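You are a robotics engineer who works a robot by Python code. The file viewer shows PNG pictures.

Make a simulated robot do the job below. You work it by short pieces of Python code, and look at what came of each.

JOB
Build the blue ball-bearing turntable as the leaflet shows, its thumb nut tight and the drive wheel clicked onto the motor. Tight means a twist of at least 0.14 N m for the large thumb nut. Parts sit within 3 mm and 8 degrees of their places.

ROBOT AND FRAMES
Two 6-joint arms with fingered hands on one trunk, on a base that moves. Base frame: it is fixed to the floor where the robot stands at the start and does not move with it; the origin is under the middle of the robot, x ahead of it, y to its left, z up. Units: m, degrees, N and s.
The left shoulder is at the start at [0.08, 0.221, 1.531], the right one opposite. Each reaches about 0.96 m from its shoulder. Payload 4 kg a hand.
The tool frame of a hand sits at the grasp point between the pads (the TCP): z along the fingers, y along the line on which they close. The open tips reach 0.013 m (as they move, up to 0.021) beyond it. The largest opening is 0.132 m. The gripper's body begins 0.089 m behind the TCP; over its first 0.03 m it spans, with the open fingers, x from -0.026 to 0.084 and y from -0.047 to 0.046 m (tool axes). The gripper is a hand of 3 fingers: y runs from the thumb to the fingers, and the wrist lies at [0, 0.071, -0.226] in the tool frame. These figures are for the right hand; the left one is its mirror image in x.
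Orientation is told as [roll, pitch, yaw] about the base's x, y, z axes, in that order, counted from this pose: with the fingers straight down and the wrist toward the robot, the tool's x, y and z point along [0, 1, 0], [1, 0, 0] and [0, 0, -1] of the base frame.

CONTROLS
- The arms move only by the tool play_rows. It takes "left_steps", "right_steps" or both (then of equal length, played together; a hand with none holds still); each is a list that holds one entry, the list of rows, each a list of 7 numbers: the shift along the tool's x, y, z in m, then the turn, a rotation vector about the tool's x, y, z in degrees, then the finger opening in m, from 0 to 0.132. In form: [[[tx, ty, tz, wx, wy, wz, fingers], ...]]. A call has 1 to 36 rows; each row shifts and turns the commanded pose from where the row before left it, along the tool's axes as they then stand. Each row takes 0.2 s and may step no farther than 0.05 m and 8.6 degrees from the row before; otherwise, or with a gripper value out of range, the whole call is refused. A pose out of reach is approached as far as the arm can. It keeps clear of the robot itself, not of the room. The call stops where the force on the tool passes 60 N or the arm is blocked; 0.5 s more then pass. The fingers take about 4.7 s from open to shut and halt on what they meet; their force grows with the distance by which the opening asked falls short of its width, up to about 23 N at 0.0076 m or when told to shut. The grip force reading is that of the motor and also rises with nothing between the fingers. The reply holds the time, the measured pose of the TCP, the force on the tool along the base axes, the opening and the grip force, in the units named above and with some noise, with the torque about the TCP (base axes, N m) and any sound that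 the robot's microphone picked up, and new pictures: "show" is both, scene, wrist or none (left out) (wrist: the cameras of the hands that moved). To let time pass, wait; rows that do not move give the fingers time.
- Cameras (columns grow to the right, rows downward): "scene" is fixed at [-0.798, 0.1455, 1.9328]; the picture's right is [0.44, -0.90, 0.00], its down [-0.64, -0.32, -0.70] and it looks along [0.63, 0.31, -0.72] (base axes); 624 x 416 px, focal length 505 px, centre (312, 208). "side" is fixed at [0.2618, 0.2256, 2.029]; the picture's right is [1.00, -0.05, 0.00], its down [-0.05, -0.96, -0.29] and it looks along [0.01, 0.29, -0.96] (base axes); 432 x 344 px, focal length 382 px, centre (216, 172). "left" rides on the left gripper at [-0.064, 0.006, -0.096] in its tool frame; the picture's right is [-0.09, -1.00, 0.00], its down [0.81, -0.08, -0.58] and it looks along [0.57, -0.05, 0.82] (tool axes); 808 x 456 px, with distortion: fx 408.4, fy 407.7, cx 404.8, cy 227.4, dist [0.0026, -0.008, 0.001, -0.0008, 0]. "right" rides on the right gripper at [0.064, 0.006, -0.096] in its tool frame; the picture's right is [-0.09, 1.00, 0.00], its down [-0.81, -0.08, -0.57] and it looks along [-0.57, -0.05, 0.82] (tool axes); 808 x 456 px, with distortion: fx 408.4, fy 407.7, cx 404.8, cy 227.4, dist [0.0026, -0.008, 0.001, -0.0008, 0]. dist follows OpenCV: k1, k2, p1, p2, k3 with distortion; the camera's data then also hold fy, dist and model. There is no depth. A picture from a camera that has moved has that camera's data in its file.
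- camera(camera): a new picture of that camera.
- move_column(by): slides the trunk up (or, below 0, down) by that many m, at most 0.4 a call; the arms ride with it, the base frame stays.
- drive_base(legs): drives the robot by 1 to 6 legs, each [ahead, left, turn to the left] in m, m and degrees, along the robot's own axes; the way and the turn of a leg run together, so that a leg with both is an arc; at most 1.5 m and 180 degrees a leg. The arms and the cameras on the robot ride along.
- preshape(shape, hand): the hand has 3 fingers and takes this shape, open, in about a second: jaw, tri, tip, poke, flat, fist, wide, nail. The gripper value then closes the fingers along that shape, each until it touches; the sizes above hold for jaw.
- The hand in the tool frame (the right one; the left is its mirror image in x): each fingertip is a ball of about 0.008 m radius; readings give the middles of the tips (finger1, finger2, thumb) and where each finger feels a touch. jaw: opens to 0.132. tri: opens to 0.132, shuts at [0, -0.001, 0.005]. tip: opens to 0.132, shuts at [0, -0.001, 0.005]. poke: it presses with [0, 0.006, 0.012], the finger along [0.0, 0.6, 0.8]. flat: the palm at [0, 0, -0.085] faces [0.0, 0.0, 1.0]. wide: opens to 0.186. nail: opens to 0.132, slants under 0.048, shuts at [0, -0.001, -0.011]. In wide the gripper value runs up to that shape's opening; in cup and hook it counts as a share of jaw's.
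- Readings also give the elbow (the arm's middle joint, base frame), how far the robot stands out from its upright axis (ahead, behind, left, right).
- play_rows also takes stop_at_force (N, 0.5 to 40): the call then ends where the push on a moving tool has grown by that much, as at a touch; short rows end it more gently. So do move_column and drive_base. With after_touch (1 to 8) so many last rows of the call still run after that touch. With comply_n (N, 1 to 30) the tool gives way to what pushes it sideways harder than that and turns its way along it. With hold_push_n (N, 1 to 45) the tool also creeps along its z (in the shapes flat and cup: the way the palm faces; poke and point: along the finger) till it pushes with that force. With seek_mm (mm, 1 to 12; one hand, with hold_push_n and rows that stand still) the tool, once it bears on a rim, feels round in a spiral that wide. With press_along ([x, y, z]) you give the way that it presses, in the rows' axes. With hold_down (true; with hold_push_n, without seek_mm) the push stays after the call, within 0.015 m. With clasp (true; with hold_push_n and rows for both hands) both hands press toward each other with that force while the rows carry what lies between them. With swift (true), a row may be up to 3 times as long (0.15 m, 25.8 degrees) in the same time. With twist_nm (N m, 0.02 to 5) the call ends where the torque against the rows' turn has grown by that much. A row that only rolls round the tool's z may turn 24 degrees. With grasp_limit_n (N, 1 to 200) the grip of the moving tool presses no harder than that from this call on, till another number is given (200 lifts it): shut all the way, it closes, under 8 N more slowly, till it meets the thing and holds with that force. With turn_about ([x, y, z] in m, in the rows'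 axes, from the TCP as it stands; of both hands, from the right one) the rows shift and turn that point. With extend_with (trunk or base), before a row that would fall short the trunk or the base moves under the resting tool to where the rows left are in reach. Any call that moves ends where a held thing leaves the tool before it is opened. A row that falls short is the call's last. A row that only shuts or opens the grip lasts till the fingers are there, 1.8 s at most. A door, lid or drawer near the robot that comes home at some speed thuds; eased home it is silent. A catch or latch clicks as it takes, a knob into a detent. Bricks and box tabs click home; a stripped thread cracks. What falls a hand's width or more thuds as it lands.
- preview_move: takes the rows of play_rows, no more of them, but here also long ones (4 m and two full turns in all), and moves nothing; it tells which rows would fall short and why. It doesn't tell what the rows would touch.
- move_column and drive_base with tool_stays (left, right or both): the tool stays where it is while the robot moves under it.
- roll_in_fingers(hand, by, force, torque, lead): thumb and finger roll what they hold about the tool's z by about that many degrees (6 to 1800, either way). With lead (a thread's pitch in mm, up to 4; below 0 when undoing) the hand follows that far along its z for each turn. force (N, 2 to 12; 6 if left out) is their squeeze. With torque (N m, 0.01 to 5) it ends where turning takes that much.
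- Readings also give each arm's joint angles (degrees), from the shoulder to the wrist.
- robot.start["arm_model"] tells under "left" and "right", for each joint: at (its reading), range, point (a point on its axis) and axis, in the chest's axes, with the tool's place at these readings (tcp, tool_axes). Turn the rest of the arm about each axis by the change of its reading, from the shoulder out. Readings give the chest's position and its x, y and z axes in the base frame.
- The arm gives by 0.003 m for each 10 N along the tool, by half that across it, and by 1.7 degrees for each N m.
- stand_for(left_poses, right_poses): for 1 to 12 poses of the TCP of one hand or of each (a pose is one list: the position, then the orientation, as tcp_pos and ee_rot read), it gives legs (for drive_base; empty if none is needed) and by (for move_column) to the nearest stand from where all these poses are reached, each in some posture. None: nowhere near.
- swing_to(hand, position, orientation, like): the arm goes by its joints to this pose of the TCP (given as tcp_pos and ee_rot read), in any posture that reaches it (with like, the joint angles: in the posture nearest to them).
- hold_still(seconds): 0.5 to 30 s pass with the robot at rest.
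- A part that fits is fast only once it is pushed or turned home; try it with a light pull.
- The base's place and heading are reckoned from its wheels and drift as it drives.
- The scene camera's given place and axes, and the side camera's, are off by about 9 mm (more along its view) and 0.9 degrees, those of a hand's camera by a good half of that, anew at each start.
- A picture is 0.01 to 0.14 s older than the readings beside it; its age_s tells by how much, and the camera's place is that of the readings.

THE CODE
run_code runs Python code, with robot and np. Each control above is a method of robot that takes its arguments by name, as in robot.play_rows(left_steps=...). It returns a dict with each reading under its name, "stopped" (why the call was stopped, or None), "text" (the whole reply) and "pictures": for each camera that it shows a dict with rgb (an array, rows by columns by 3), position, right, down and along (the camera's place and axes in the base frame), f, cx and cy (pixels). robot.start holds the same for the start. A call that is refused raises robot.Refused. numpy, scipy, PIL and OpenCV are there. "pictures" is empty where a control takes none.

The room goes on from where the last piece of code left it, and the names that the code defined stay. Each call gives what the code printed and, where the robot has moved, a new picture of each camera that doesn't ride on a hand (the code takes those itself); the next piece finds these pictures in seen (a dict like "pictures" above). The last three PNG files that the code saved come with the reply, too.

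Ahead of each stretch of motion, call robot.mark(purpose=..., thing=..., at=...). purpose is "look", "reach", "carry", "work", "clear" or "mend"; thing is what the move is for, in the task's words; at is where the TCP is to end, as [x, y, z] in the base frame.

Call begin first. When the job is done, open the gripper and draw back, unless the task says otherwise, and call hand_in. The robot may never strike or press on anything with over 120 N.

Request:
begin()

```text
The code runs in /workdir/runs/start0.
time: 0.0
left_tcp_pos: [0.7299, 0.2214, 0.9999]
left_ee_rot: [-0.1, -28.7, 0.0]
left_force: [-0.1, -0.9, 0.1]
left_ft_torque: [0.0, 0.02, 0.0]
left_gripper_width: 0.1318
left_grasp_force: 0.1
left_shape: jaw
left_fingertips: [[-0.0117, 0.0749, 0.0044], [0.0125, 0.0745, 0.0049], [0.0003, -0.0754, 0.004]]
left_joint angles: [0.0, 36.7, 0.0, 56.6, 0.0, -104.5, 0.0]
left_elbow: [0.3345, 0.2201, 1.2519]
right_tcp_pos: [0.5753, 0.0816, 0.9926]
right_ee_rot: [-0.1, 0.1, 0.0]
right_force: [-0.1, -0.5, 1.1]
right_ft_torque: [-0.01, -0.01, 0.02]
right_gripper_width: 0.132
right_grasp_force: 0.1
right_shape: jaw
right_fingertips: [[0.0112, 0.0735, 0.0046], [-0.0125, 0.0739, 0.0048], [0.0001, -0.0748, 0.0041]]
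right_joint angles: [-28.2, 48.7, 0.0, 32.1, 19.6, -115.9, 31.2]
right_elbow: [0.352, -0.076, 1.3105]
trunk travel left (down, up): [-0.783, 0.057]
robot x, y, heading: [-0.0021, -0.003, 0.1]
stands out: [0.807, 0.29, 0.294, 0.316]
chest position: [0.0069, 0.0011, 1.5307]
chest axes: [[1.0, 0.0, -0.0036], [0.0, 1.0, -0.0009], [0.0036, 0.0009, 1.0]]
at 0 s; pictures: scene, side
```

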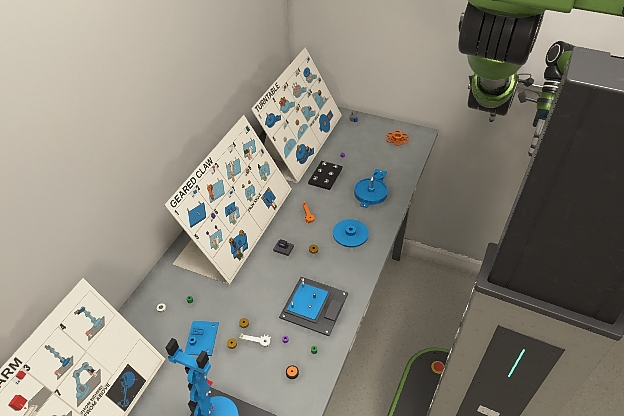

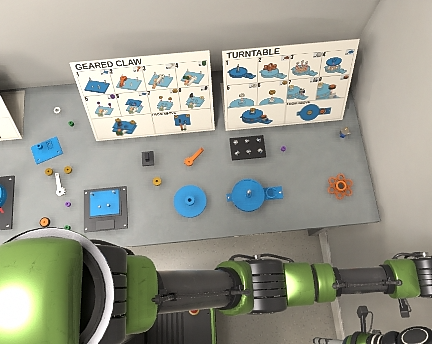

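```python
from PIL import Image
import cv2
print(robot.start.keys())
for k,v in robot.start['pictures'].items():
    print(k,{a:b for a,b in v.items() if a!='rgb'})
print(robot.start['arm_model'])
def up(img,box,s,name):
    x0,y0,x1,y1=box
    c=cv2.resize(img[y0:y1,x0:x1],None,fx=s,fy=s,interpolation=cv2.INTER_CUBIC)
    Image.fromarray(c).save(name)
P=robot.start['pictures']
up(P['side']['rgb'],(210,30,380,140),7,'a.png')
up(P['side']['rgb'],(130,110,390,240),5,'b.png')
up(P['scene']['rgb'],(240,40,440,270),5,'c.png')
```

```text
dict_keys(['stopped', 'text', 'time', 'left_tcp_pos', 'left_ee_rot', 'left_force', 'left_ft_torque', 'left_gripper_width', 'left_grasp_force', 'left_shape', 'left_fingertips', 'left_joint angles', 'left_elbow', 'right_tcp_pos', 'right_ee_rot', 'right_force', 'right_ft_torque', 'right_gripper_width', 'right_grasp_force', 'right_shape', 'right_fingertips', 'right_joint angles', 'right_elbow', 'trunk travel left (down, up)', 'robot x, y, heading', 'stands out', 'chest position', 'chest axes', 'pictures', 'arm_model'])
scene {'position': array([-0.798 ,  0.1455,  1.9328]), 'right': array([ 0.4422, -0.8969,  0.    ]), 'down': array([-0.6432, -0.3171, -0.697 ]), 'along': array([ 0.6251,  0.3082, -0.7171]), 'f': 505.3, 'cx': 312.0, 'cy': 208.0, 'age_s': 0.115}
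right {'position': array([0.5814, 0.1445, 1.0879]), 'right': array([ 0.9957, -0.0925, -0.0013]), 'down': array([-0.0748, -0.8134,  0.5769]), 'along': array([-0.0544, -0.5743, -0.8169]), 'f': 408.4, 'cx': 404.8, 'cy': 227.4, 'fy': 407.7, 'dist': array([ 0.0026, -0.008 ,  0.001 , -0.0008,  0.    ]), 'model': 'radial', 'age_s': 0.033}
left {'position': array([0.688 , 0.1572, 1.0866]), 'right': array([-0.8738, -0.0921, -0.4775]), 'down': array([-0.3417,  0.8149,  0.468 ]), 'along': array([ 0.3461,  0.5722, -0.7436]), 'f': 408.4, 'cx': 404.8, 'cy': 227.4, 'fy': 407.7, 'dist': array([ 0.0026, -0.008 ,  0.001 , -0.0008,  0.    ]), 'model': 'radial', 'age_s': 0.041}
side {'position': array([0.2618, 0.2256, 2.029 ]), 'right': array([ 0.9988, -0.0481,  0.    ]), 'down': array([-0.0461, -0.957 , -0.2866]), 'along': array([ 0.0138,  0.2862, -0.9581]), 'f': 382.3, 'cx': 216.0, 'cy': 172.0, 'age_s': 0.106}
{'left': {'at': [0.0, 36.72, 0.0, 56.6, 0.0, -104.53, -0.02], 'range': [[-107.0, 107.0], [-66.0, 124.0], [0.0, 0.0], [2.0, 147.0], [-164.0, 164.0], [-115.0, 115.0], [-172.0, 172.0]], 'point': [[0.0741, 0.2194, 0.1042], [0.0745, 0.2195, 0.0006], [0.1421, 0.2195, -0.0893], [0.3301, 0.2197, -0.2764], [0.4417, 0.2197, -0.3075], [0.6738, 0.2197, -0.2932], [0.6605, 0.2198, -0.3619]], 'axis': [[-0.0036, -0.0009, 1.0], [0.0, -1.0, -0.0009], [0.0, 0.0, 0.0], [0.0, -1.0, -0.0009], [-0.9981, 0.0, -0.0615], [0.0, -1.0, -0.0008], [0.1909, -0.0008, 0.9816]], 'slides': [False, False, False, False, False, False, False], 'tcp': [0.7213, 0.2199, -0.5248], 'tool_axes': [[0.0003, 1.0, 0.0008], [0.8747, -0.0006, 0.4847], [0.4847, 0.0005, -0.8747]]}, 'right': {'at': [-28.17, 48.73, 0.0, 32.14, 19.63, -115.86, 31.19], 'range': [[-107.0, 107.0], [-66.0, 124.0], [0.0, 0.0], [2.0, 147.0], [-164.0, 164.0], [-115.0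, 115.0], [-172.0, 172.0]], 'point': [[0.0742, -0.2223, 0.1038], [0.0745, -0.2222, 0.0002], [0.1493, -0.1822, -0.0737], [0.3458, -0.0772, -0.2175], [0.436, -0.0289, -0.272], [0.6385, 0.0795, -0.3081], [0.5939, 0.0795, -0.362]], 'axis': [[0.0036, 0.0009, -1.0], [0.472, -0.8816, 0.0009], [0.0, 0.0, 0.0], [0.472, -0.8816, 0.0009], [0.871, 0.4662, -0.1552], [0.3988, -0.8552, -0.3311], [-0.6382, 0.0004, -0.7698]], 'slides': [False, False, False, False, False, False, False], 'tcp': [0.5692, 0.0796, -0.5341], 'tool_axes': [[-0.0001, 1.0, 0.0007], [1.0, 0.0001, 0.0059], [0.0059, 0.0007, -1.0]]}}
at 0 s; pictures: a.png, b.png, c.png
```

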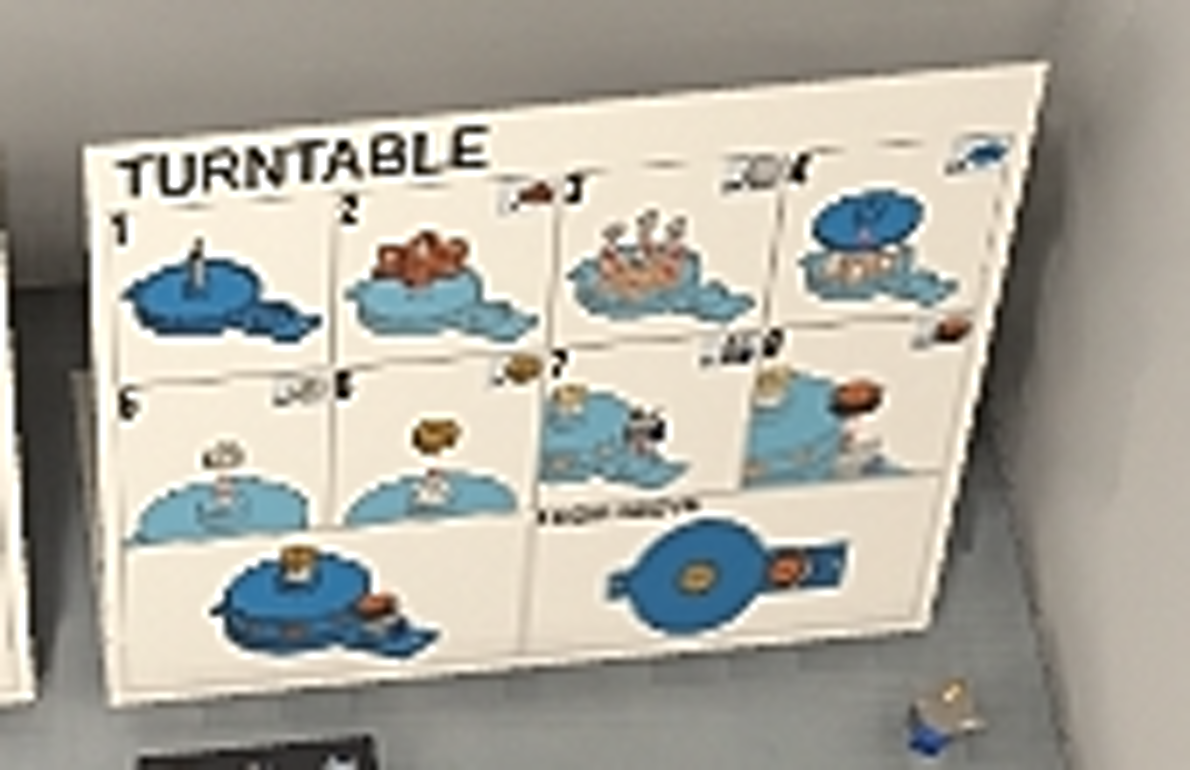

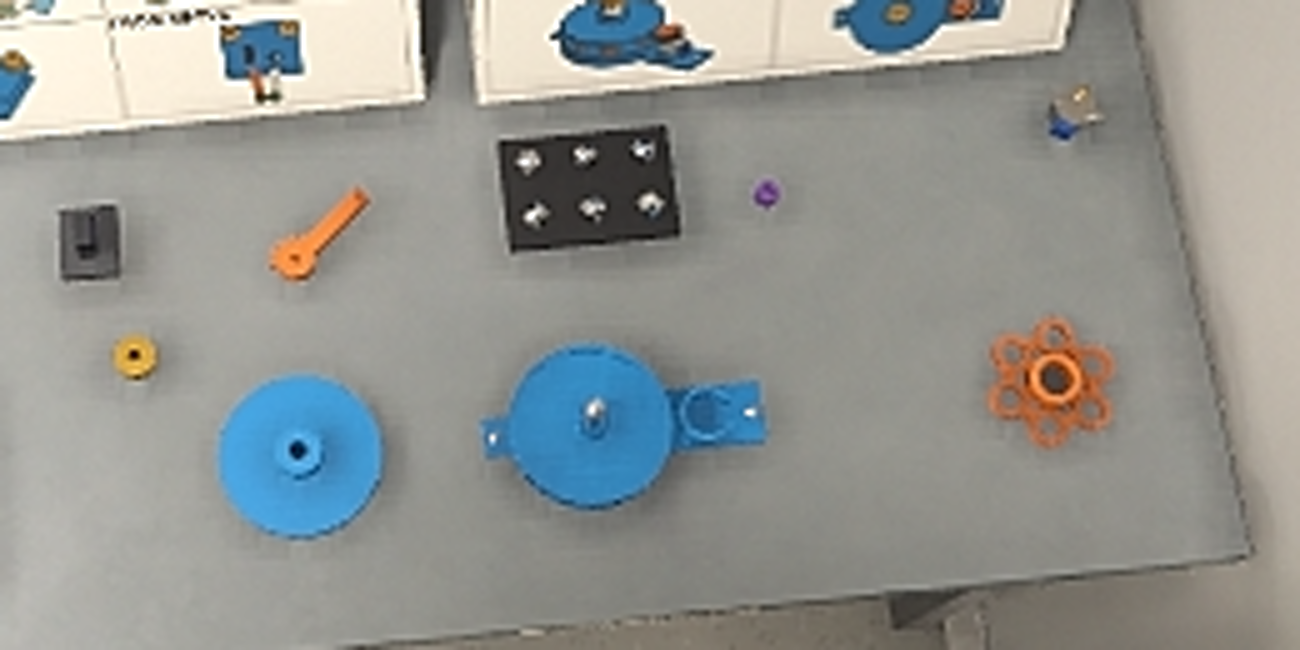

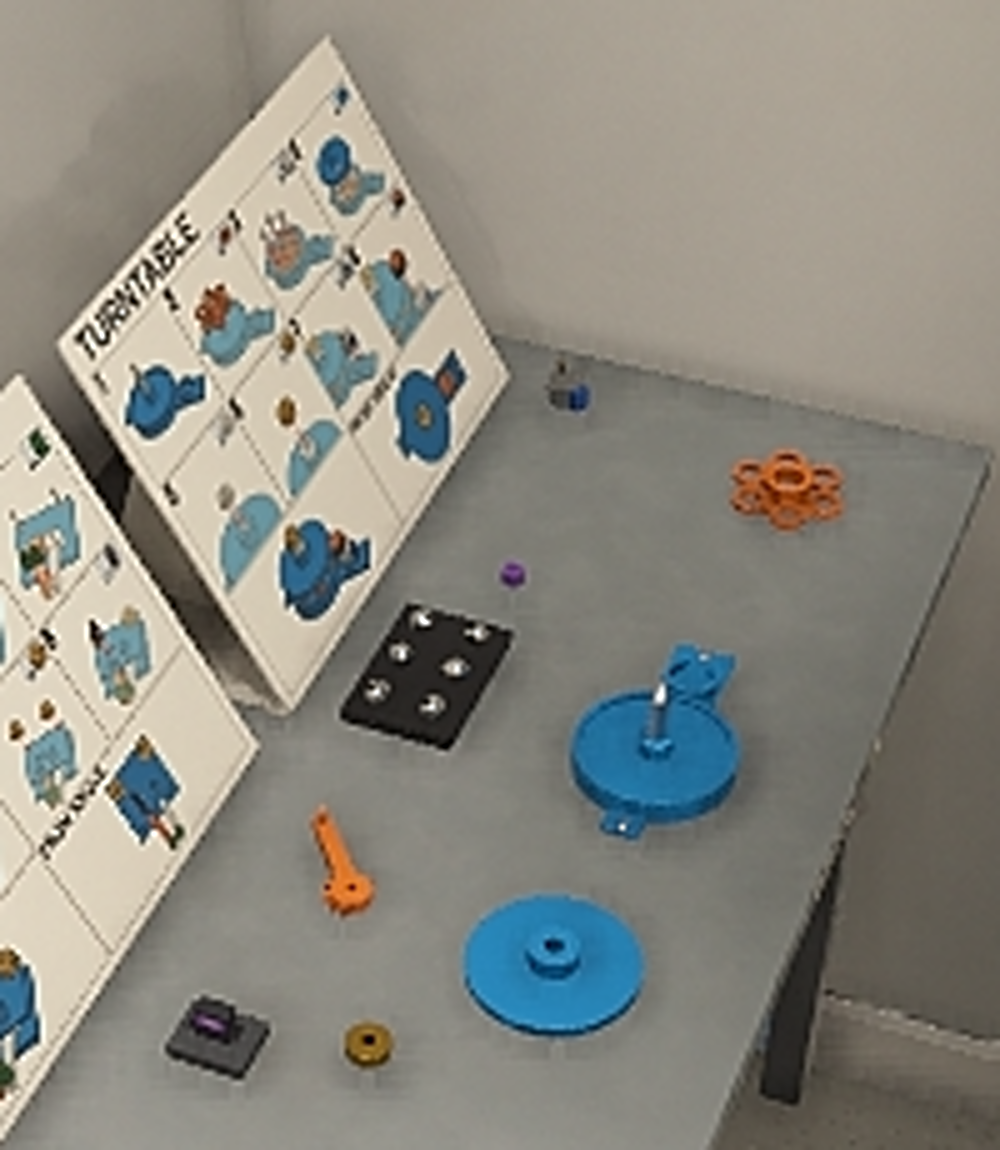

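```python
def cam(c,n=1):
    ims=[]
    for i in range(n):
        r=robot.camera(camera=c)
        p=r['pictures'][c]
        ims.append(p['rgb'].astype(np.float32))
    p=dict(p); p['rgb']=np.clip(np.mean(ims,0)+0.5,0,255).astype(np.uint8)
    return p
S=cam('scene',8); D=cam('side',8)
print(robot.camera(camera='side')['text'])
up(D['rgb'],(0,0,432,344),3,'a.png')
up(S['rgb'],(0,0,624,416),2.5,'b.png')
up(S['rgb'],(140,260,360,416),6,'c.png')
```

```text
taken
at 0 s; pictures: a.png, b.png, c.png
```

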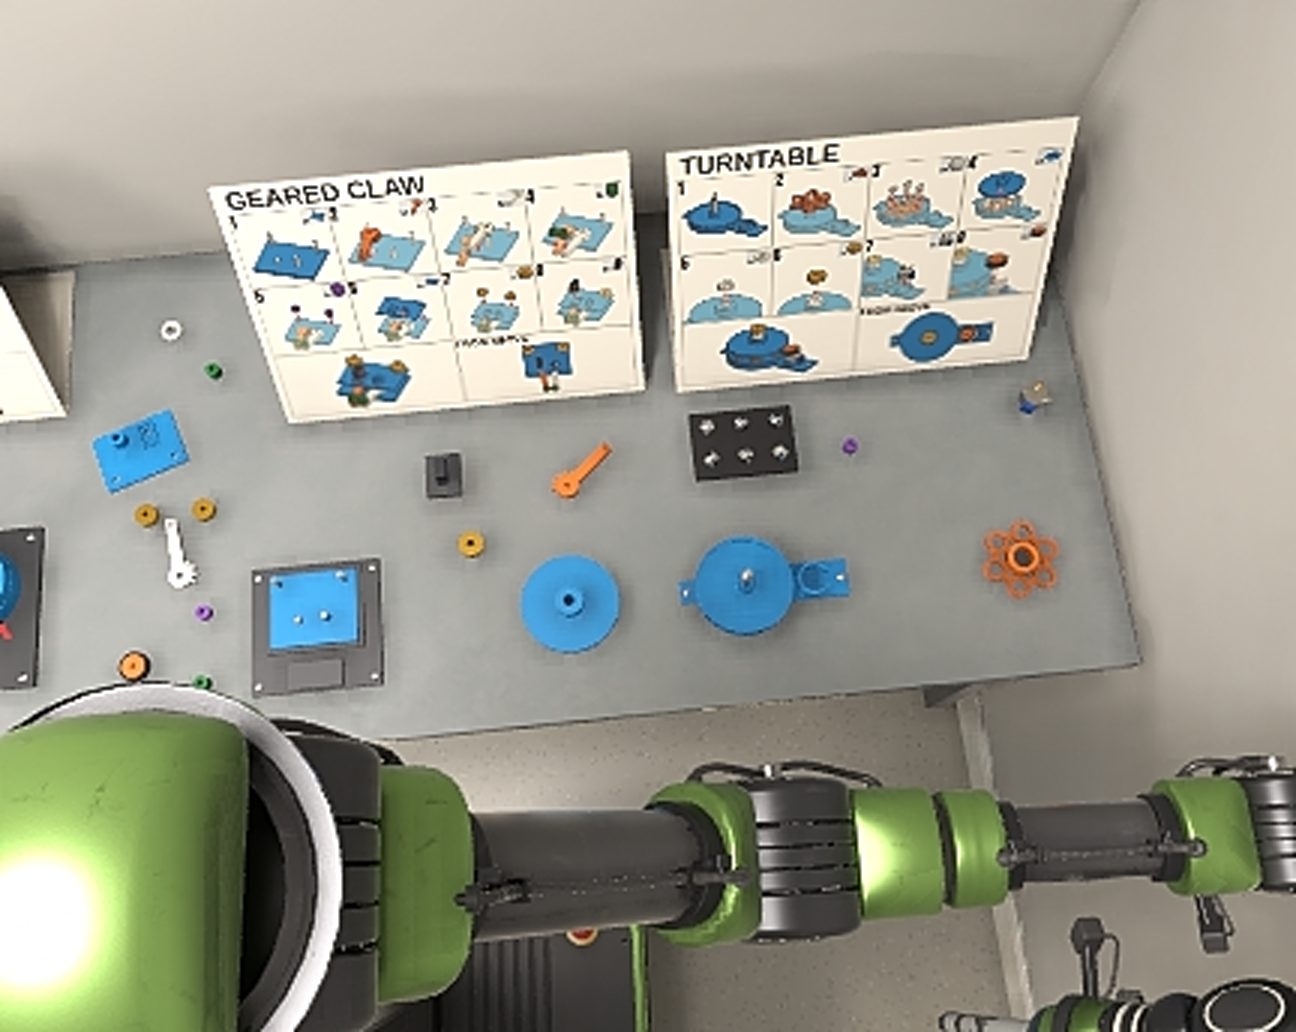

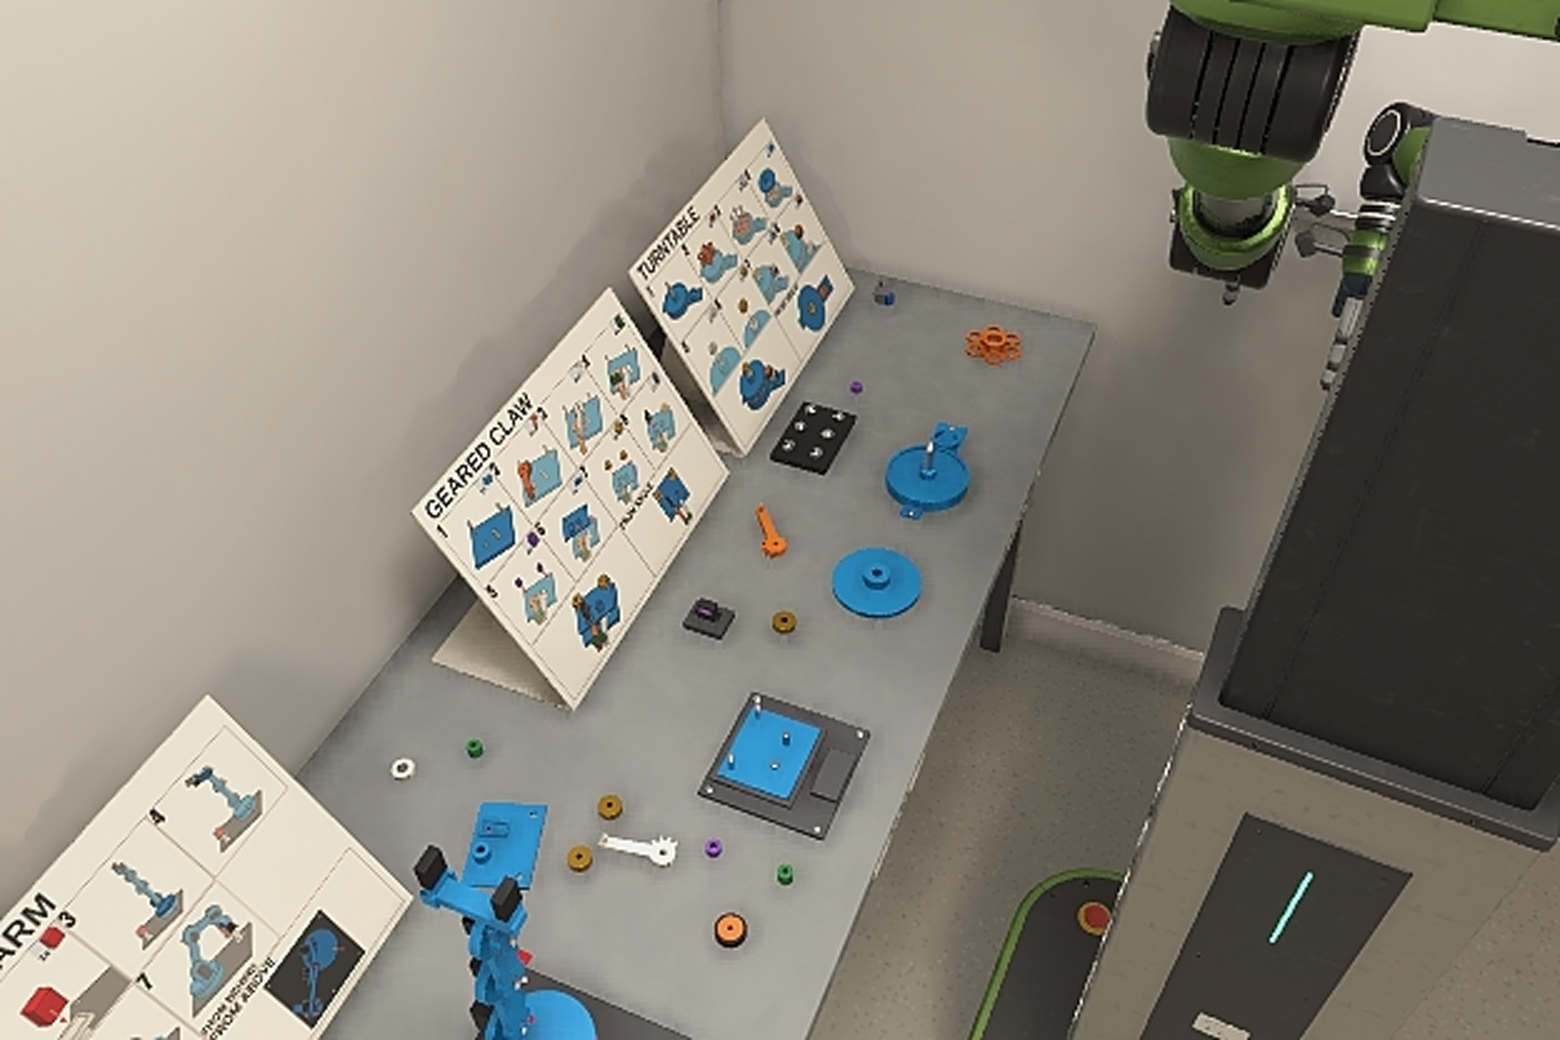

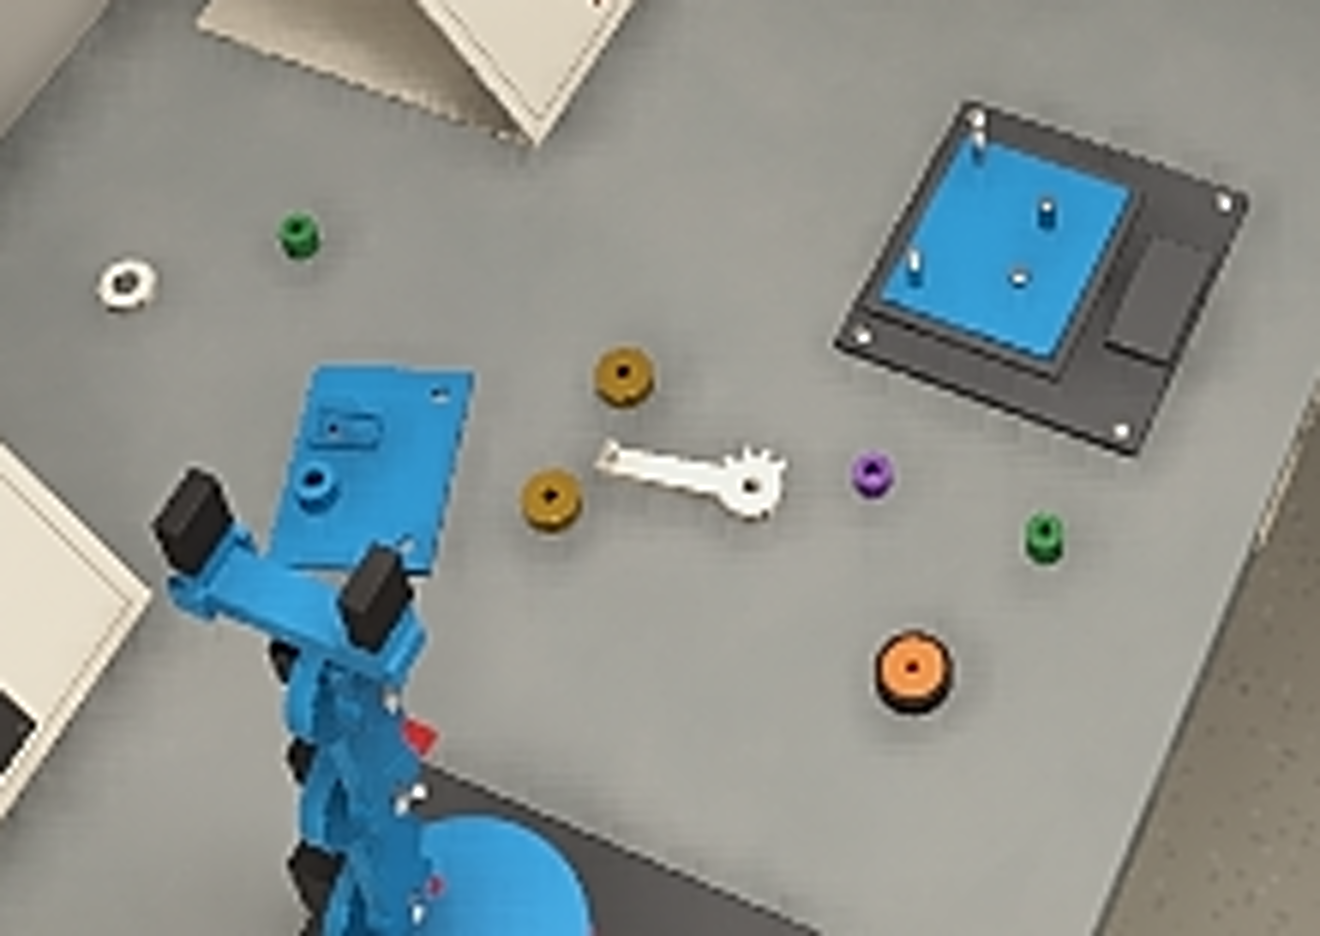

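```python
def ray(p,u,v):
    if 'dist' in p:
        K=np.array([[p['f'],0,p['cx']],[0,p['fy'],p['cy']],[0,0,1]])
        x,y=cv2.undistortPoints(np.array([[[u,v]]],float),K,np.array(p['dist']))[0,0]
    else:
        x=(u-p['cx'])/p['f']; y=(v-p['cy'])/p['f']
    d=x*np.array(p['right'])+y*np.array(p['down'])+np.array(p['along'])
    return np.array(p['position']),d/np.linalg.norm(d)
def tri(*rs):
    A=np.zeros((3,3));b=np.zeros(3)
    for o,d in rs:
        M=np.eye(3)-np.outer(d,d);A+=M;b+=M@o
    X=np.linalg.solve(A,b)
    return X,[np.linalg.norm(np.cross(X-o,d)) for o,d in rs]
def onz(p,u,v,z):
    o,d=ray(p,u,v); return o+d*(z-o[2])/d[2]
def proj(p,X):
    X=np.atleast_2d(X)-np.array(p['position'])
    c=np.stack([X@p['right'],X@p['down'],X@p['along']],1)
    if 'dist' in p:
        K=np.array([[p['f'],0,p['cx']],[0,p['fy'],p['cy']],[0,0,1]])
        return cv2.projectPoints(c,np.zeros(3),np.zeros(3),K,np.array(p['dist']))[0][:,0]
    return np.stack([c[:,0]/c[:,2]*p['f']+p['cx'],c[:,1]/c[:,2]*p['f']+p['cy']],1)
np.set_printoptions(precision=4,suppress=True,linewidth=160)
pts={'cage':((994,338),(1023,557)),'motor':((882,292),(1036,394)),'postTop':((930,443),(748,574)),'screwL':((911,513),(685,593)),'screwR':((951,428),(840,577)),
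'platter':((877,572),(569,600)),'nutA':((784,620),(471,543)),'nutB':((610,805),(203,508)),'nutC':((579,856),(146,514)),'washer':((402,768),(171,330)),'wheel':((730,928),(133,665)),
'purple':((856,386),(850,446)),'tabcorner':((1095,325),(1141,662)),'ball1':((788,445),(707,426)),'ball6':((839,416),(781,452)),
'leafBL':((742,456),(677,392)),'leafBR':((855,290),(1028,358)),'leafTL':((629,273),(667,153)),'leafTR':((764,118),(1078,117)),'clawTL':((412,514),(209,187)),'clawTR':((611,288),(628,151)),'clawBL':((573,710),(290,422))}
L={}
for k,(a,b) in pts.items():
    X,e=tri(ray(S,a[0]/2.5,a[1]/2.5),ray(D,b[0]/3,b[1]/3)); L[k]=X
    print(k,X,np.round(e,4))
up(D['rgb'],(215,35,365,135),9,'a.png')
up(S['rgb'],(245,40,350,190),8,'b.png')
Image.fromarray(np.vstack([P['left']['rgb'],P['right']['rgb']])).save('c.png')
```

```text
cage [0.7041 0.5311 0.7646] [0.0029 0.0029]
motor [0.7518 0.7331 0.7541] [0.0032 0.0032]
postTop [0.3845 0.513  0.8204] [0.0029 0.0029]
screwL [0.3182 0.5089 0.7531] [0.0044 0.0044]
screwR [0.4956 0.5197 0.7553] [0.0032 0.0032]
platter [0.1873 0.5026 0.7717] [0.0047 0.0047]
nutA [0.0765 0.5766 0.7603] [0.0053 0.0053]
nutB [-0.2329  0.6325  0.7587] [0.0067 0.0067]
nutC [-0.2984  0.6291  0.7584] [0.0061 0.0061]
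washer [-0.2894  0.8659  0.7495] [0.0066 0.0066]
wheel [-0.2996  0.4531  0.7585] [0.0066 0.0066]
purple [0.523  0.6774 0.7536] [0.0038 0.0038]
tabcorner [0.8253 0.4079 0.7475] [0.0028 0.0028]
ball1 [0.3551 0.7061 0.7641] [0.0044 0.0044]
ball6 [0.4393 0.6682 0.7657] [0.005 0.005]
leafBL [0.3229 0.7593 0.7476] [0.0029 0.0029]
leafBR [0.7528 0.7821 0.7434] [0.0058 0.0058]
leafTL [0.315  0.9113 1.009 ] [0.0051 0.0051]
leafTR [0.7413 0.9344 1.0097] [0.0041 0.0041]
clawTL [-0.1498  0.8925  1.009 ] [0.0063 0.0063]
clawTR [0.2753 0.9136 1.0111] [0.0055 0.0055]
clawBL [-0.1401  0.7395  0.7481] [0.006 0.006]
at 0 s; pictures: a.png, b.png, c.png
```

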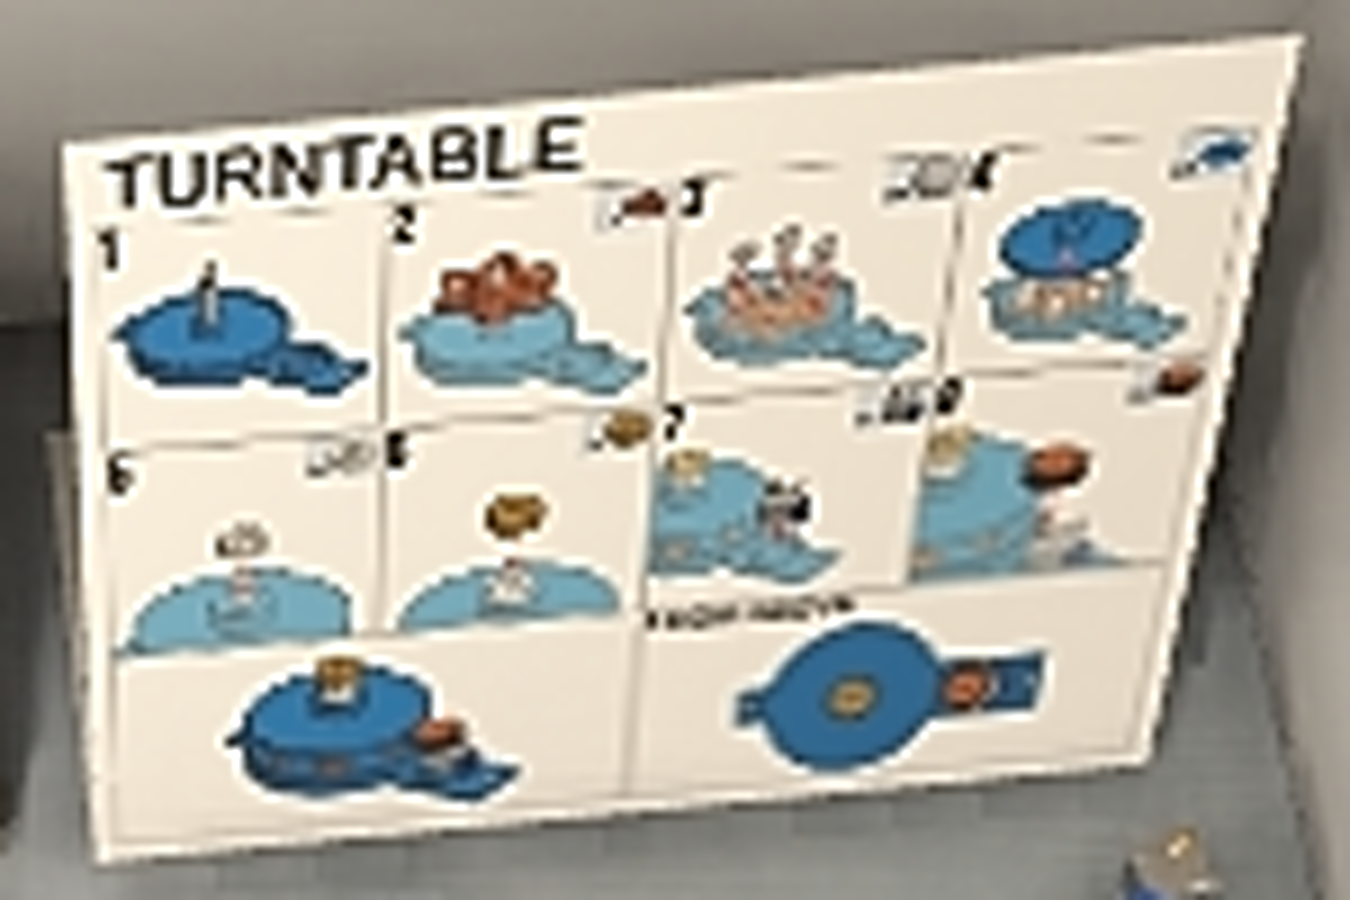

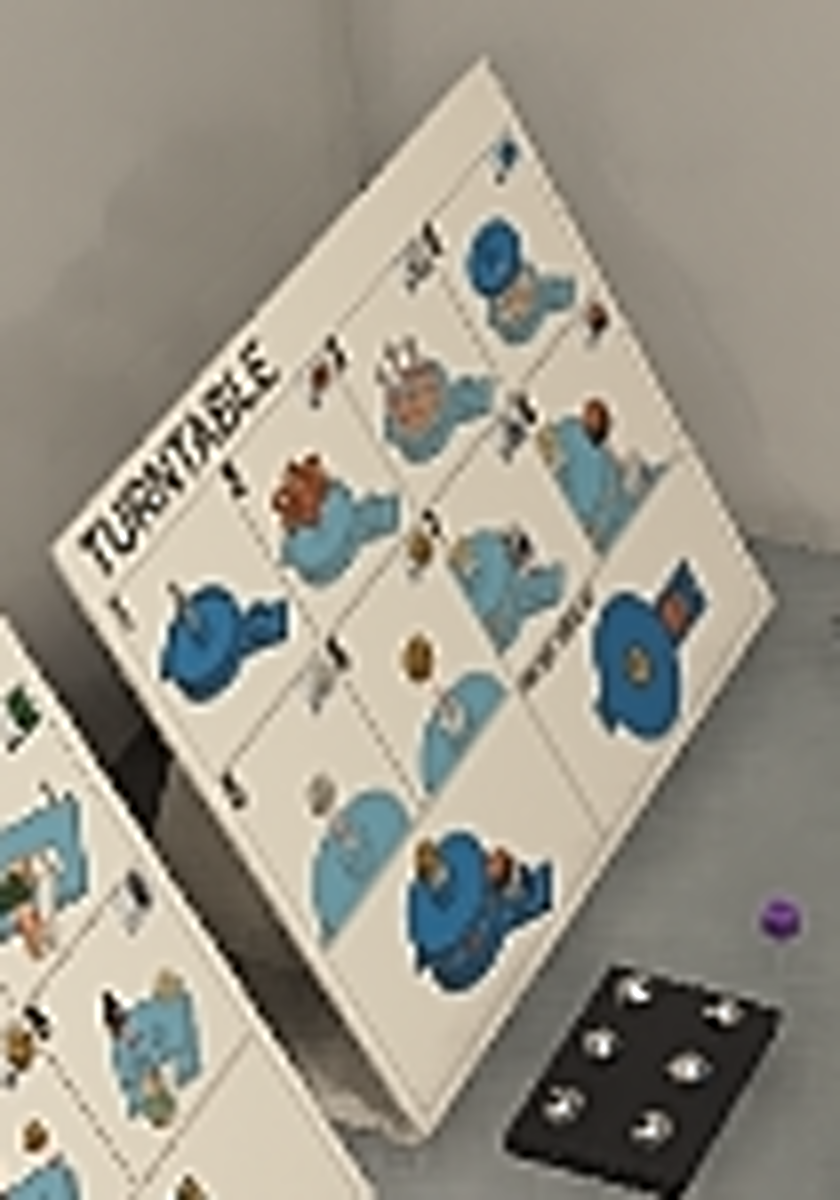

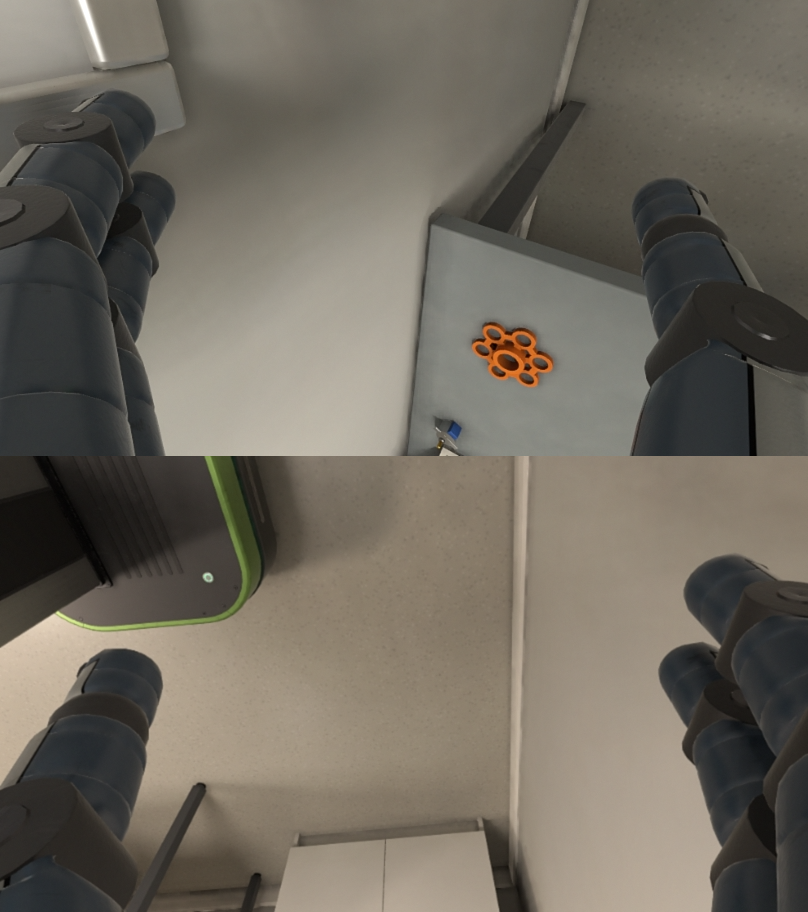

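```python
from scipy.spatial.transform import Rotation as Rot, Slerp
from scipy.optimize import least_squares
AM=robot.start['arm_model']
R0=np.array([[0,1,0],[1,0,0],[0,0,-1.]]).T
def Rof(rpy): return Rot.from_euler('xyz',rpy,degrees=True).as_matrix()@R0
def rpyof(R): return Rot.from_matrix(R@R0.T).as_euler('xyz',degrees=True)
def rod(a,t):
    K=np.array([[0,-a[2],a[1]],[a[2],0,-a[0]],[-a[1],a[0],0]]);return np.eye(3)+np.sin(t)*K+(1-np.cos(t))*K@K
def fk(h,q):
    m=AM[h];R=np.eye(3);t=np.zeros(3);P=[]
    for i in range(7):
        a=np.array(m['axis'][i]);p=np.array(m['point'][i]);P.append(R@p+t)
        if np.linalg.norm(a)<.1: continue
        Ri=rod(a/np.linalg.norm(a),np.radians(q[i]-m['at'][i]))
        t=R@(p-Ri@p)+t;R=R@Ri
    return R@np.array(m['tcp'])+t,R@np.array(m['tool_axes']).T,np.array(P)
IDX=[0,1,3,4,5,6]
def ik(h,p,R,q0):
    def f(x):
        q=np.zeros(7);q[IDX]=x;pp,RR,_=fk(h,q)
        return np.r_[(pp-p),0.2*Rot.from_matrix(RR@R.T).as_rotvec()]
    s=least_squares(f,np.array(q0,float)[IDX],method='lm')
    q=np.zeros(7);q[IDX]=s.x
    rg=np.array(AM[h]['range'])[IDX]
    return q,np.linalg.norm(s.fun),np.min(np.minimum(s.x-rg[:,0],rg[:,1]-s.x))
st=robot.start
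Cp=np.array(st['chest position']);Ca=np.array(st['chest axes']).T
for h in('left','right'):
    p,R,Pj=fk(h,st[h+'_joint angles']);print(Ca@p+Cp,rpyof(Ca@R),st[h+'_tcp_pos'],st[h+'_ee_rot'])
pr=P['right']
for n,(u,v) in {'leg1':(199,784-456),'leg2':(256,875-456),'cabL':(297,835-456),'cabR':(481,820-456),'wall1':(513,5),'wall2':(511,380)}.items(): print(n,onz(pr,u,v,0))
for n,(u,v) in {'b1':(232,2),'b2':(262,115),'b3':(240,160),'b4':(95,175)}.items(): print(n,onz(pr,u,v,0.25))
pl=P['left']
print(onz(pl,431,222,.748),onz(pl,411,450,.748),onz(pl,640,295,.748))
print(tri(ray(pl,508,361),ray(D,1023/3,557/3),ray(S,994/2.5,338/2.5)))
print('edge',onz(D,410/3,738/3,.748),onz(S,810/2.5,1035/2.5,.748))
Lc=cam('left',4)
up(Lc['rgb'],(410,300,580,456),7,'a.png')
```

```text
[0.7262 0.2206 1.0029] [ -0.0045 -28.796    0.005 ] [0.7299, 0.2214, 0.9999] [-0.1, -28.7, 0.0]
[0.5735 0.08   0.994 ] [-0.0929 -0.0498  0.0463] [0.5753, 0.0816, 0.9926] [-0.1, 0.1, 0.0]
leg1 [-0.3442 -1.03    0.    ]
leg2 [-0.3183 -1.6931  0.    ]
cabL [-0.0406 -1.3937  0.    ]
cabR [ 0.7668 -1.3614  0.    ]
wall1 [ 0.8225 -0.0035  0.    ]
wall2 [ 0.9008 -1.4877  0.    ]
b1 [0.261  0.0821 0.25  ]
b2 [ 0.2536 -0.1283  0.25  ]
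b3 [ 0.1739 -0.2253  0.25  ]
b4 [-0.1712 -0.2311  0.25  ]
[0.8158 0.3982 0.748 ] [0.788  0.8503 0.748 ] [0.6109 0.3924 0.748 ]
(array([0.6986, 0.5288, 0.7675]), [np.float64(0.005750699227670724), np.float64(0.005976346018739797), np.float64(0.0019942741225861408)])
edge [0.006  0.3658 0.748 ] [-0.3562  0.332   0.748 ]
at 0 s; pictures: a.png
```

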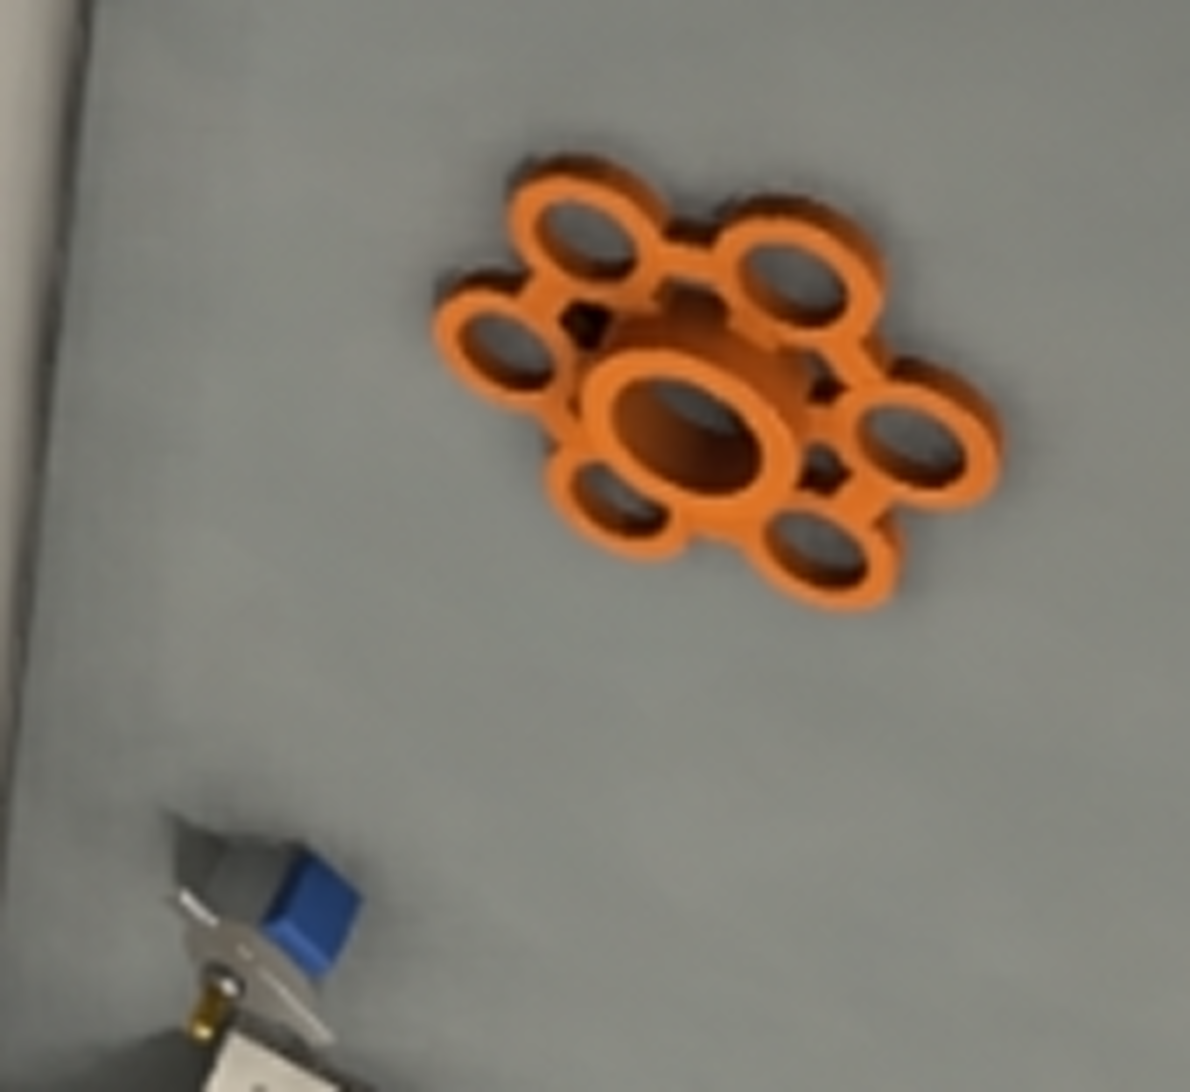

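```python
def Rz(d): return Rot.from_euler('z',d,degrees=True).as_matrix()
def ikw(h,p,R,base,zc,q0=None):
    B=Rz(base[2]);c=np.array([base[0],base[1],0])+B@np.array([0.009,0.002,0])+np.array([0,0,zc])
    pl_=B.T@(np.array(p)-c);Rl=B.T@R
    s=1 if h=='left' else -1
    if q0 is None:
        a=np.degrees(np.arctan2(pl_[1]-s*.22,pl_[0]-.074));yr=(rpyof(Rl)[2]-a+180)%360-180
        q0=[s*a,30,0,70,-s*40*np.sin(np.radians(yr))*-1,-80,s*yr]
    return ik(h,pl_,Rl,q0)
poses=[('right','cage',(0.70,0.53,0.77),170),('right','cageUp',(0.68,0.53,0.88),170),('right','postUp',(0.385,0.513,0.87),180),('right','post',(0.385,0.513,0.78),180),('right','post140',(0.385,0.513,0.80),140),('right','post240',(0.385,0.513,0.80),245),('right','ball',(0.355,0.706,0.77),180),('right','ball140',(0.355,0.706,0.77),140),
('right','platter',(0.187,0.503,0.78),190),('right','nut',(0.077,0.577,0.76),200),('right','motor',(0.748,0.733,0.76),121),('right','seat',(0.46,0.518,0.78),234),('right','seatUp',(0.46,0.518,0.84),234),
('left','washer',(-0.289,0.866,0.755),-20),('left','washerUp',(-0.289,0.866,0.82),-20),('left','wheel',(-0.3,0.453,0.76),0),('left','post',(0.385,0.513,0.85),-40),('left','seat',(0.455,0.518,0.80),-40)]
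for base in [(0.2,0.15,93),(0.2,0.22,93)]:
  for zc in (1.5,1.4,1.3):
    print(base,zc)
    for h,n,p,y in poses:
        q,e,m=ikw(h,p,Rof([0,0,y]),base,zc)
        print('  ',h,n,np.round(q[IDX]),round(e,3),round(m))
```

```text
(0.2, 0.15, 93) 1.5
   right cage [  39.    1.   72.  -41.  -61. -100.] 0.0 54
   right cageUp [  36.   -4.   97.  -37.  -78. -110.] 0.0 37
   right postUp [ -18.  -15.  105.  -38. -104.  -74.] 0.0 11
   right post [-18. -12.  87. -37. -92. -65.] 0.0 23
   right post140 [ -12.   -7.   86.  -23. -113.  -38.] 0.0 2
   right post240 [ -13.  -23.  100.  -34.  -50. -123.] 0.0 43
   right ball [-13.  23.  42. -39. -81. -63.] 0.0 34
   right ball140 [-10.  40.  12. -23. -86. -29.] 0.002 10
   right platter [ -48.    4.   71.  -30. -102.  -49.] 0.0 13
   right nut [-50.  39.  12. -33. -77. -42.] 0.002 10
   right motor [ 32.  43.  12. -35. -68. -42.] 0.063 10
   right seat [   4.  -22.   95.  -32.  -44. -127.] 0.0 44
   right seatUp [   4.  -24.  108.  -28.  -52. -134.] 0.0 38
   left washer [ 16.  43.  12. -62. -29. -79.] 0.093 10
   left washerUp [ 16.  47.  12. -53. -35. -89.] 0.058 10
   left wheel [  39.   -7.   79.  -39.  -51. -112.] 0.0 59
   left post [-65.  26.  53. -36. -95. -66.] 0.0 20
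   left seat [-68.  45.  12. -37. -74. -49.] 0.026 10
(0.2, 0.15, 93) 1.4
   right cage [  39.   -2.   94.  -37.  -75. -112.] 0.0 40
   right cageUp [  36.   -3.  113.  -36.  -91. -120.] 0.0 24
   right postUp [ -18.  -14.  121.  -42. -117.  -86.] 0.0 -2
   right post [ -18.  -15.  107.  -39. -105.  -76.] 0.0 10
   right post140 [ -12.   -9.  105.  -28. -128.  -46.] 0.0 -13
   right post240 [ -13.  -26.  119.  -28.  -64. -132.] 0.0 28
   right ball [-13.  16.  71. -39. -98. -76.] 0.0 17
   right ball140 [ -10.   23.   60.  -25. -115.  -42.] 0.0 0
   right platter [ -48.    1.   92.  -33. -117.  -58.] 0.0 -2
   right nut [ -50.   22.   61.  -34. -104.  -59.] 0.0 11
   right motor [ 32.  50.  12. -34. -82. -49.] 0.019 10
   right seat [   4.  -26.  115.  -26.  -58. -137.] 0.0 32
   right seatUp [   4.  -26.  125.  -24.  -67. -142.] 0.0 22
   left washer [ 15.  50.  12. -50. -38. -94.] 0.041 10
   left washerUp [  15.   55.   12.  -44.  -46. -102.] 0.015 10
   left wheel [  39.  -11.  101.  -32.  -65. -124.] 0.0 46
   left post [ -65.   23.   74.  -39. -110.  -77.] 0.0 5
   left seat [-68.  38.  40. -36. -97. -63.] 0.0 18
(0.2, 0.15, 93) 1.3
   right cage [  39.   -1.  109.  -35.  -88. -121.] 0.0 27
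   right cageUp [  36.    3.  124.  -38. -105. -131.] 0.0 10
   right postUp [ -18.   -8.  134.  -51. -130. -102.] 0.0 -15
   right post [ -18.  -13.  123.  -43. -118.  -87.] 0.0 -3
   right post140 [ -12.   -7.  120.  -37. -142.  -59.] 0.0 -27
   right post240 [ -13.  -25.  135.  -26.  -79. -141.] 0.0 12
   right ball [ -13.   16.   88.  -41. -111.  -87.] 0.0 4
   right ball140 [ -10.   22.   79.  -31. -130.  -51.] 0.0 -15
   right platter [ -48.    2.  107.  -40. -131.  -70.] 0.0 -16
   right nut [ -50.   20.   80.  -38. -119.  -70.] 0.0 -4
   right motor [  31.   44.   41.  -35. -105.  -62.] 0.0 10
   right seat [   4.  -25.  131.  -23.  -73. -145.] 0.0 16
   right seatUp [   4.  -22.  140.  -22.  -84. -149.] 0.0 7
   left washer [  15.   58.   12.  -41.  -50. -106.] 0.003 10
   left washerUp [  15.   49.   41.  -34.  -67. -120.] 0.0 39
   left wheel [  38.  -11.  117.  -29.  -79. -133.] 0.0 30
   left post [ -65.   25.   87.  -44. -121.  -89.] 0.0 -6
   left seat [ -68.   35.   63.  -39. -112.  -76.] 0.0 3
(0.2, 0.22, 93) 1.5
   right cage [  47.   -7.   81.  -40.  -57. -106.] 0.0 58
   right cageUp [  44.  -13.  105.  -35.  -73. -116.] 0.0 42
   right postUp [ -24.  -24.  113.  -36. -106.  -68.] 0.0 9
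   right post [-24. -21.  95. -35. -94. -59.] 0.0 21
   right post140 [ -16.  -17.   95.  -21. -113.  -33.] 0.0 2
   right post240 [ -21.  -33.  105.  -39.  -51. -112.] 0.0 33
   right ball [-16.   9.  63. -38. -88. -65.] 0.0 27
   right ball140 [ -12.   17.   52.  -22. -103.  -34.] 0.0 12
   right platter [ -57.   -2.   78.  -26. -107.  -41.] 0.0 8
   right nut [-57.  22.  42. -30. -92. -44.] 0.0 23
   right motor [ 35.  41.  12. -37. -71. -45.] 0.03 10
   right seat [   4.  -31.  101.  -34.  -40. -125.] 0.0 35
   right seatUp [   4.  -35.  113.  -30.  -48. -131.] 0.0 31
   left washer [ 18.  41.  12. -60. -31. -84.] 0.051 10
   left washerUp [ 17.  45.  12. -51. -38. -94.] 0.015 10
   left wheel [  49.  -14.   86.  -35.  -44. -122.] 0.0 50
   left post [ -72.   20.   62.  -35. -102.  -62.] 0.0 13
   left seat [-74.  44.  12. -34. -79. -45.] 0.012 10
(0.2, 0.22, 93) 1.4
   right cage [  47.  -10.  102.  -35.  -70. -118.] 0.0 45
   right cageUp [  44.  -11.  121.  -34.  -87. -126.] 0.0 26
   right postUp [ -24.  -24.  129.  -41. -119.  -79.] 0.0 -4
   right post [ -24.  -25.  114.  -37. -107.  -69.] 0.0 8
   right post140 [ -16.  -19.  114.  -25. -128.  -40.] 0.0 -13
   right post240 [ -21.  -37.  124.  -33.  -63. -122.] 0.0 23
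   right ball [ -16.    5.   86.  -39. -102.  -76.] 0.0 13
   right ball140 [ -12.   11.   78.  -26. -121.  -42.] 0.0 -6
   right platter [ -57.   -6.   99.  -29. -122.  -50.] 0.0 -7
   right nut [ -57.   14.   72.  -32. -111.  -55.] 0.0 4
   right motor [ 35.  34.  41. -35. -95. -59.] 0.0 20
   right seat [   4.  -36.  121.  -27.  -53. -135.] 0.0 26
   right seatUp [   4.  -38.  131.  -25.  -62. -140.] 0.0 16
   left washer [  17.   45.   20.  -44.  -46. -103.] 0.0 18
   left washerUp [  17.   35.   49.  -34.  -61. -119.] 0.0 47
   left wheel [  49.  -18.  107.  -28.  -58. -133.] 0.0 39
   left post [ -72.   18.   81.  -38. -116.  -73.] 0.0 -1
   left seat [ -74.   32.   52.  -34. -104.  -61.] 0.0 11
(0.2, 0.22, 93) 1.3
   right cage [  47.  -10.  118.  -33.  -84. -127.] 0.0 29
   right cageUp [  44.   -5.  133.  -35. -102. -136.] 0.0 13
   right postUp [ -24.  -18.  143.  -51. -133.  -96.] 0.0 -18
   right post [ -24.  -24.  131.  -41. -120.  -80.] 0.0 -5
   right post140 [ -16.  -17.  129.  -33. -143.  -52.] 0.0 -28
   right post240 [ -21.  -37.  141.  -30.  -78. -131.] 0.0 6
   right ball [ -16.    5.  102.  -42. -115.  -87.] 0.0 0
   right ball140 [ -12.   11.   94.  -32. -135.  -52.] 0.0 -20
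   right platter [ -57.   -4.  114.  -37. -136.  -62.] 0.0 -21
   right nut [ -57.   14.   89.  -37. -125.  -66.] 0.0 -10
   right motor [  35.   30.   65.  -38. -111.  -72.] 0.0 4
   right seat [   4.  -38.  138.  -23.  -68. -143.] 0.0 9
   right seatUp [   4.  -35.  147.  -22.  -78. -147.] 0.0 0
   left washer [  17.   34.   57.  -33.  -67. -123.] 0.0 48
   left washerUp [  17.   34.   68.  -31.  -76. -129.] 0.0 39
   left wheel [  49.  -18.  123.  -25.  -73. -141.] 0.0 24
   left post [ -72.   21.   94.  -45. -128.  -85.] 0.0 -13
   left seat [ -74.   30.   71.  -38. -119.  -72.] 0.0 -4
at 0 s; pictures: none, as the robot has not moved
```

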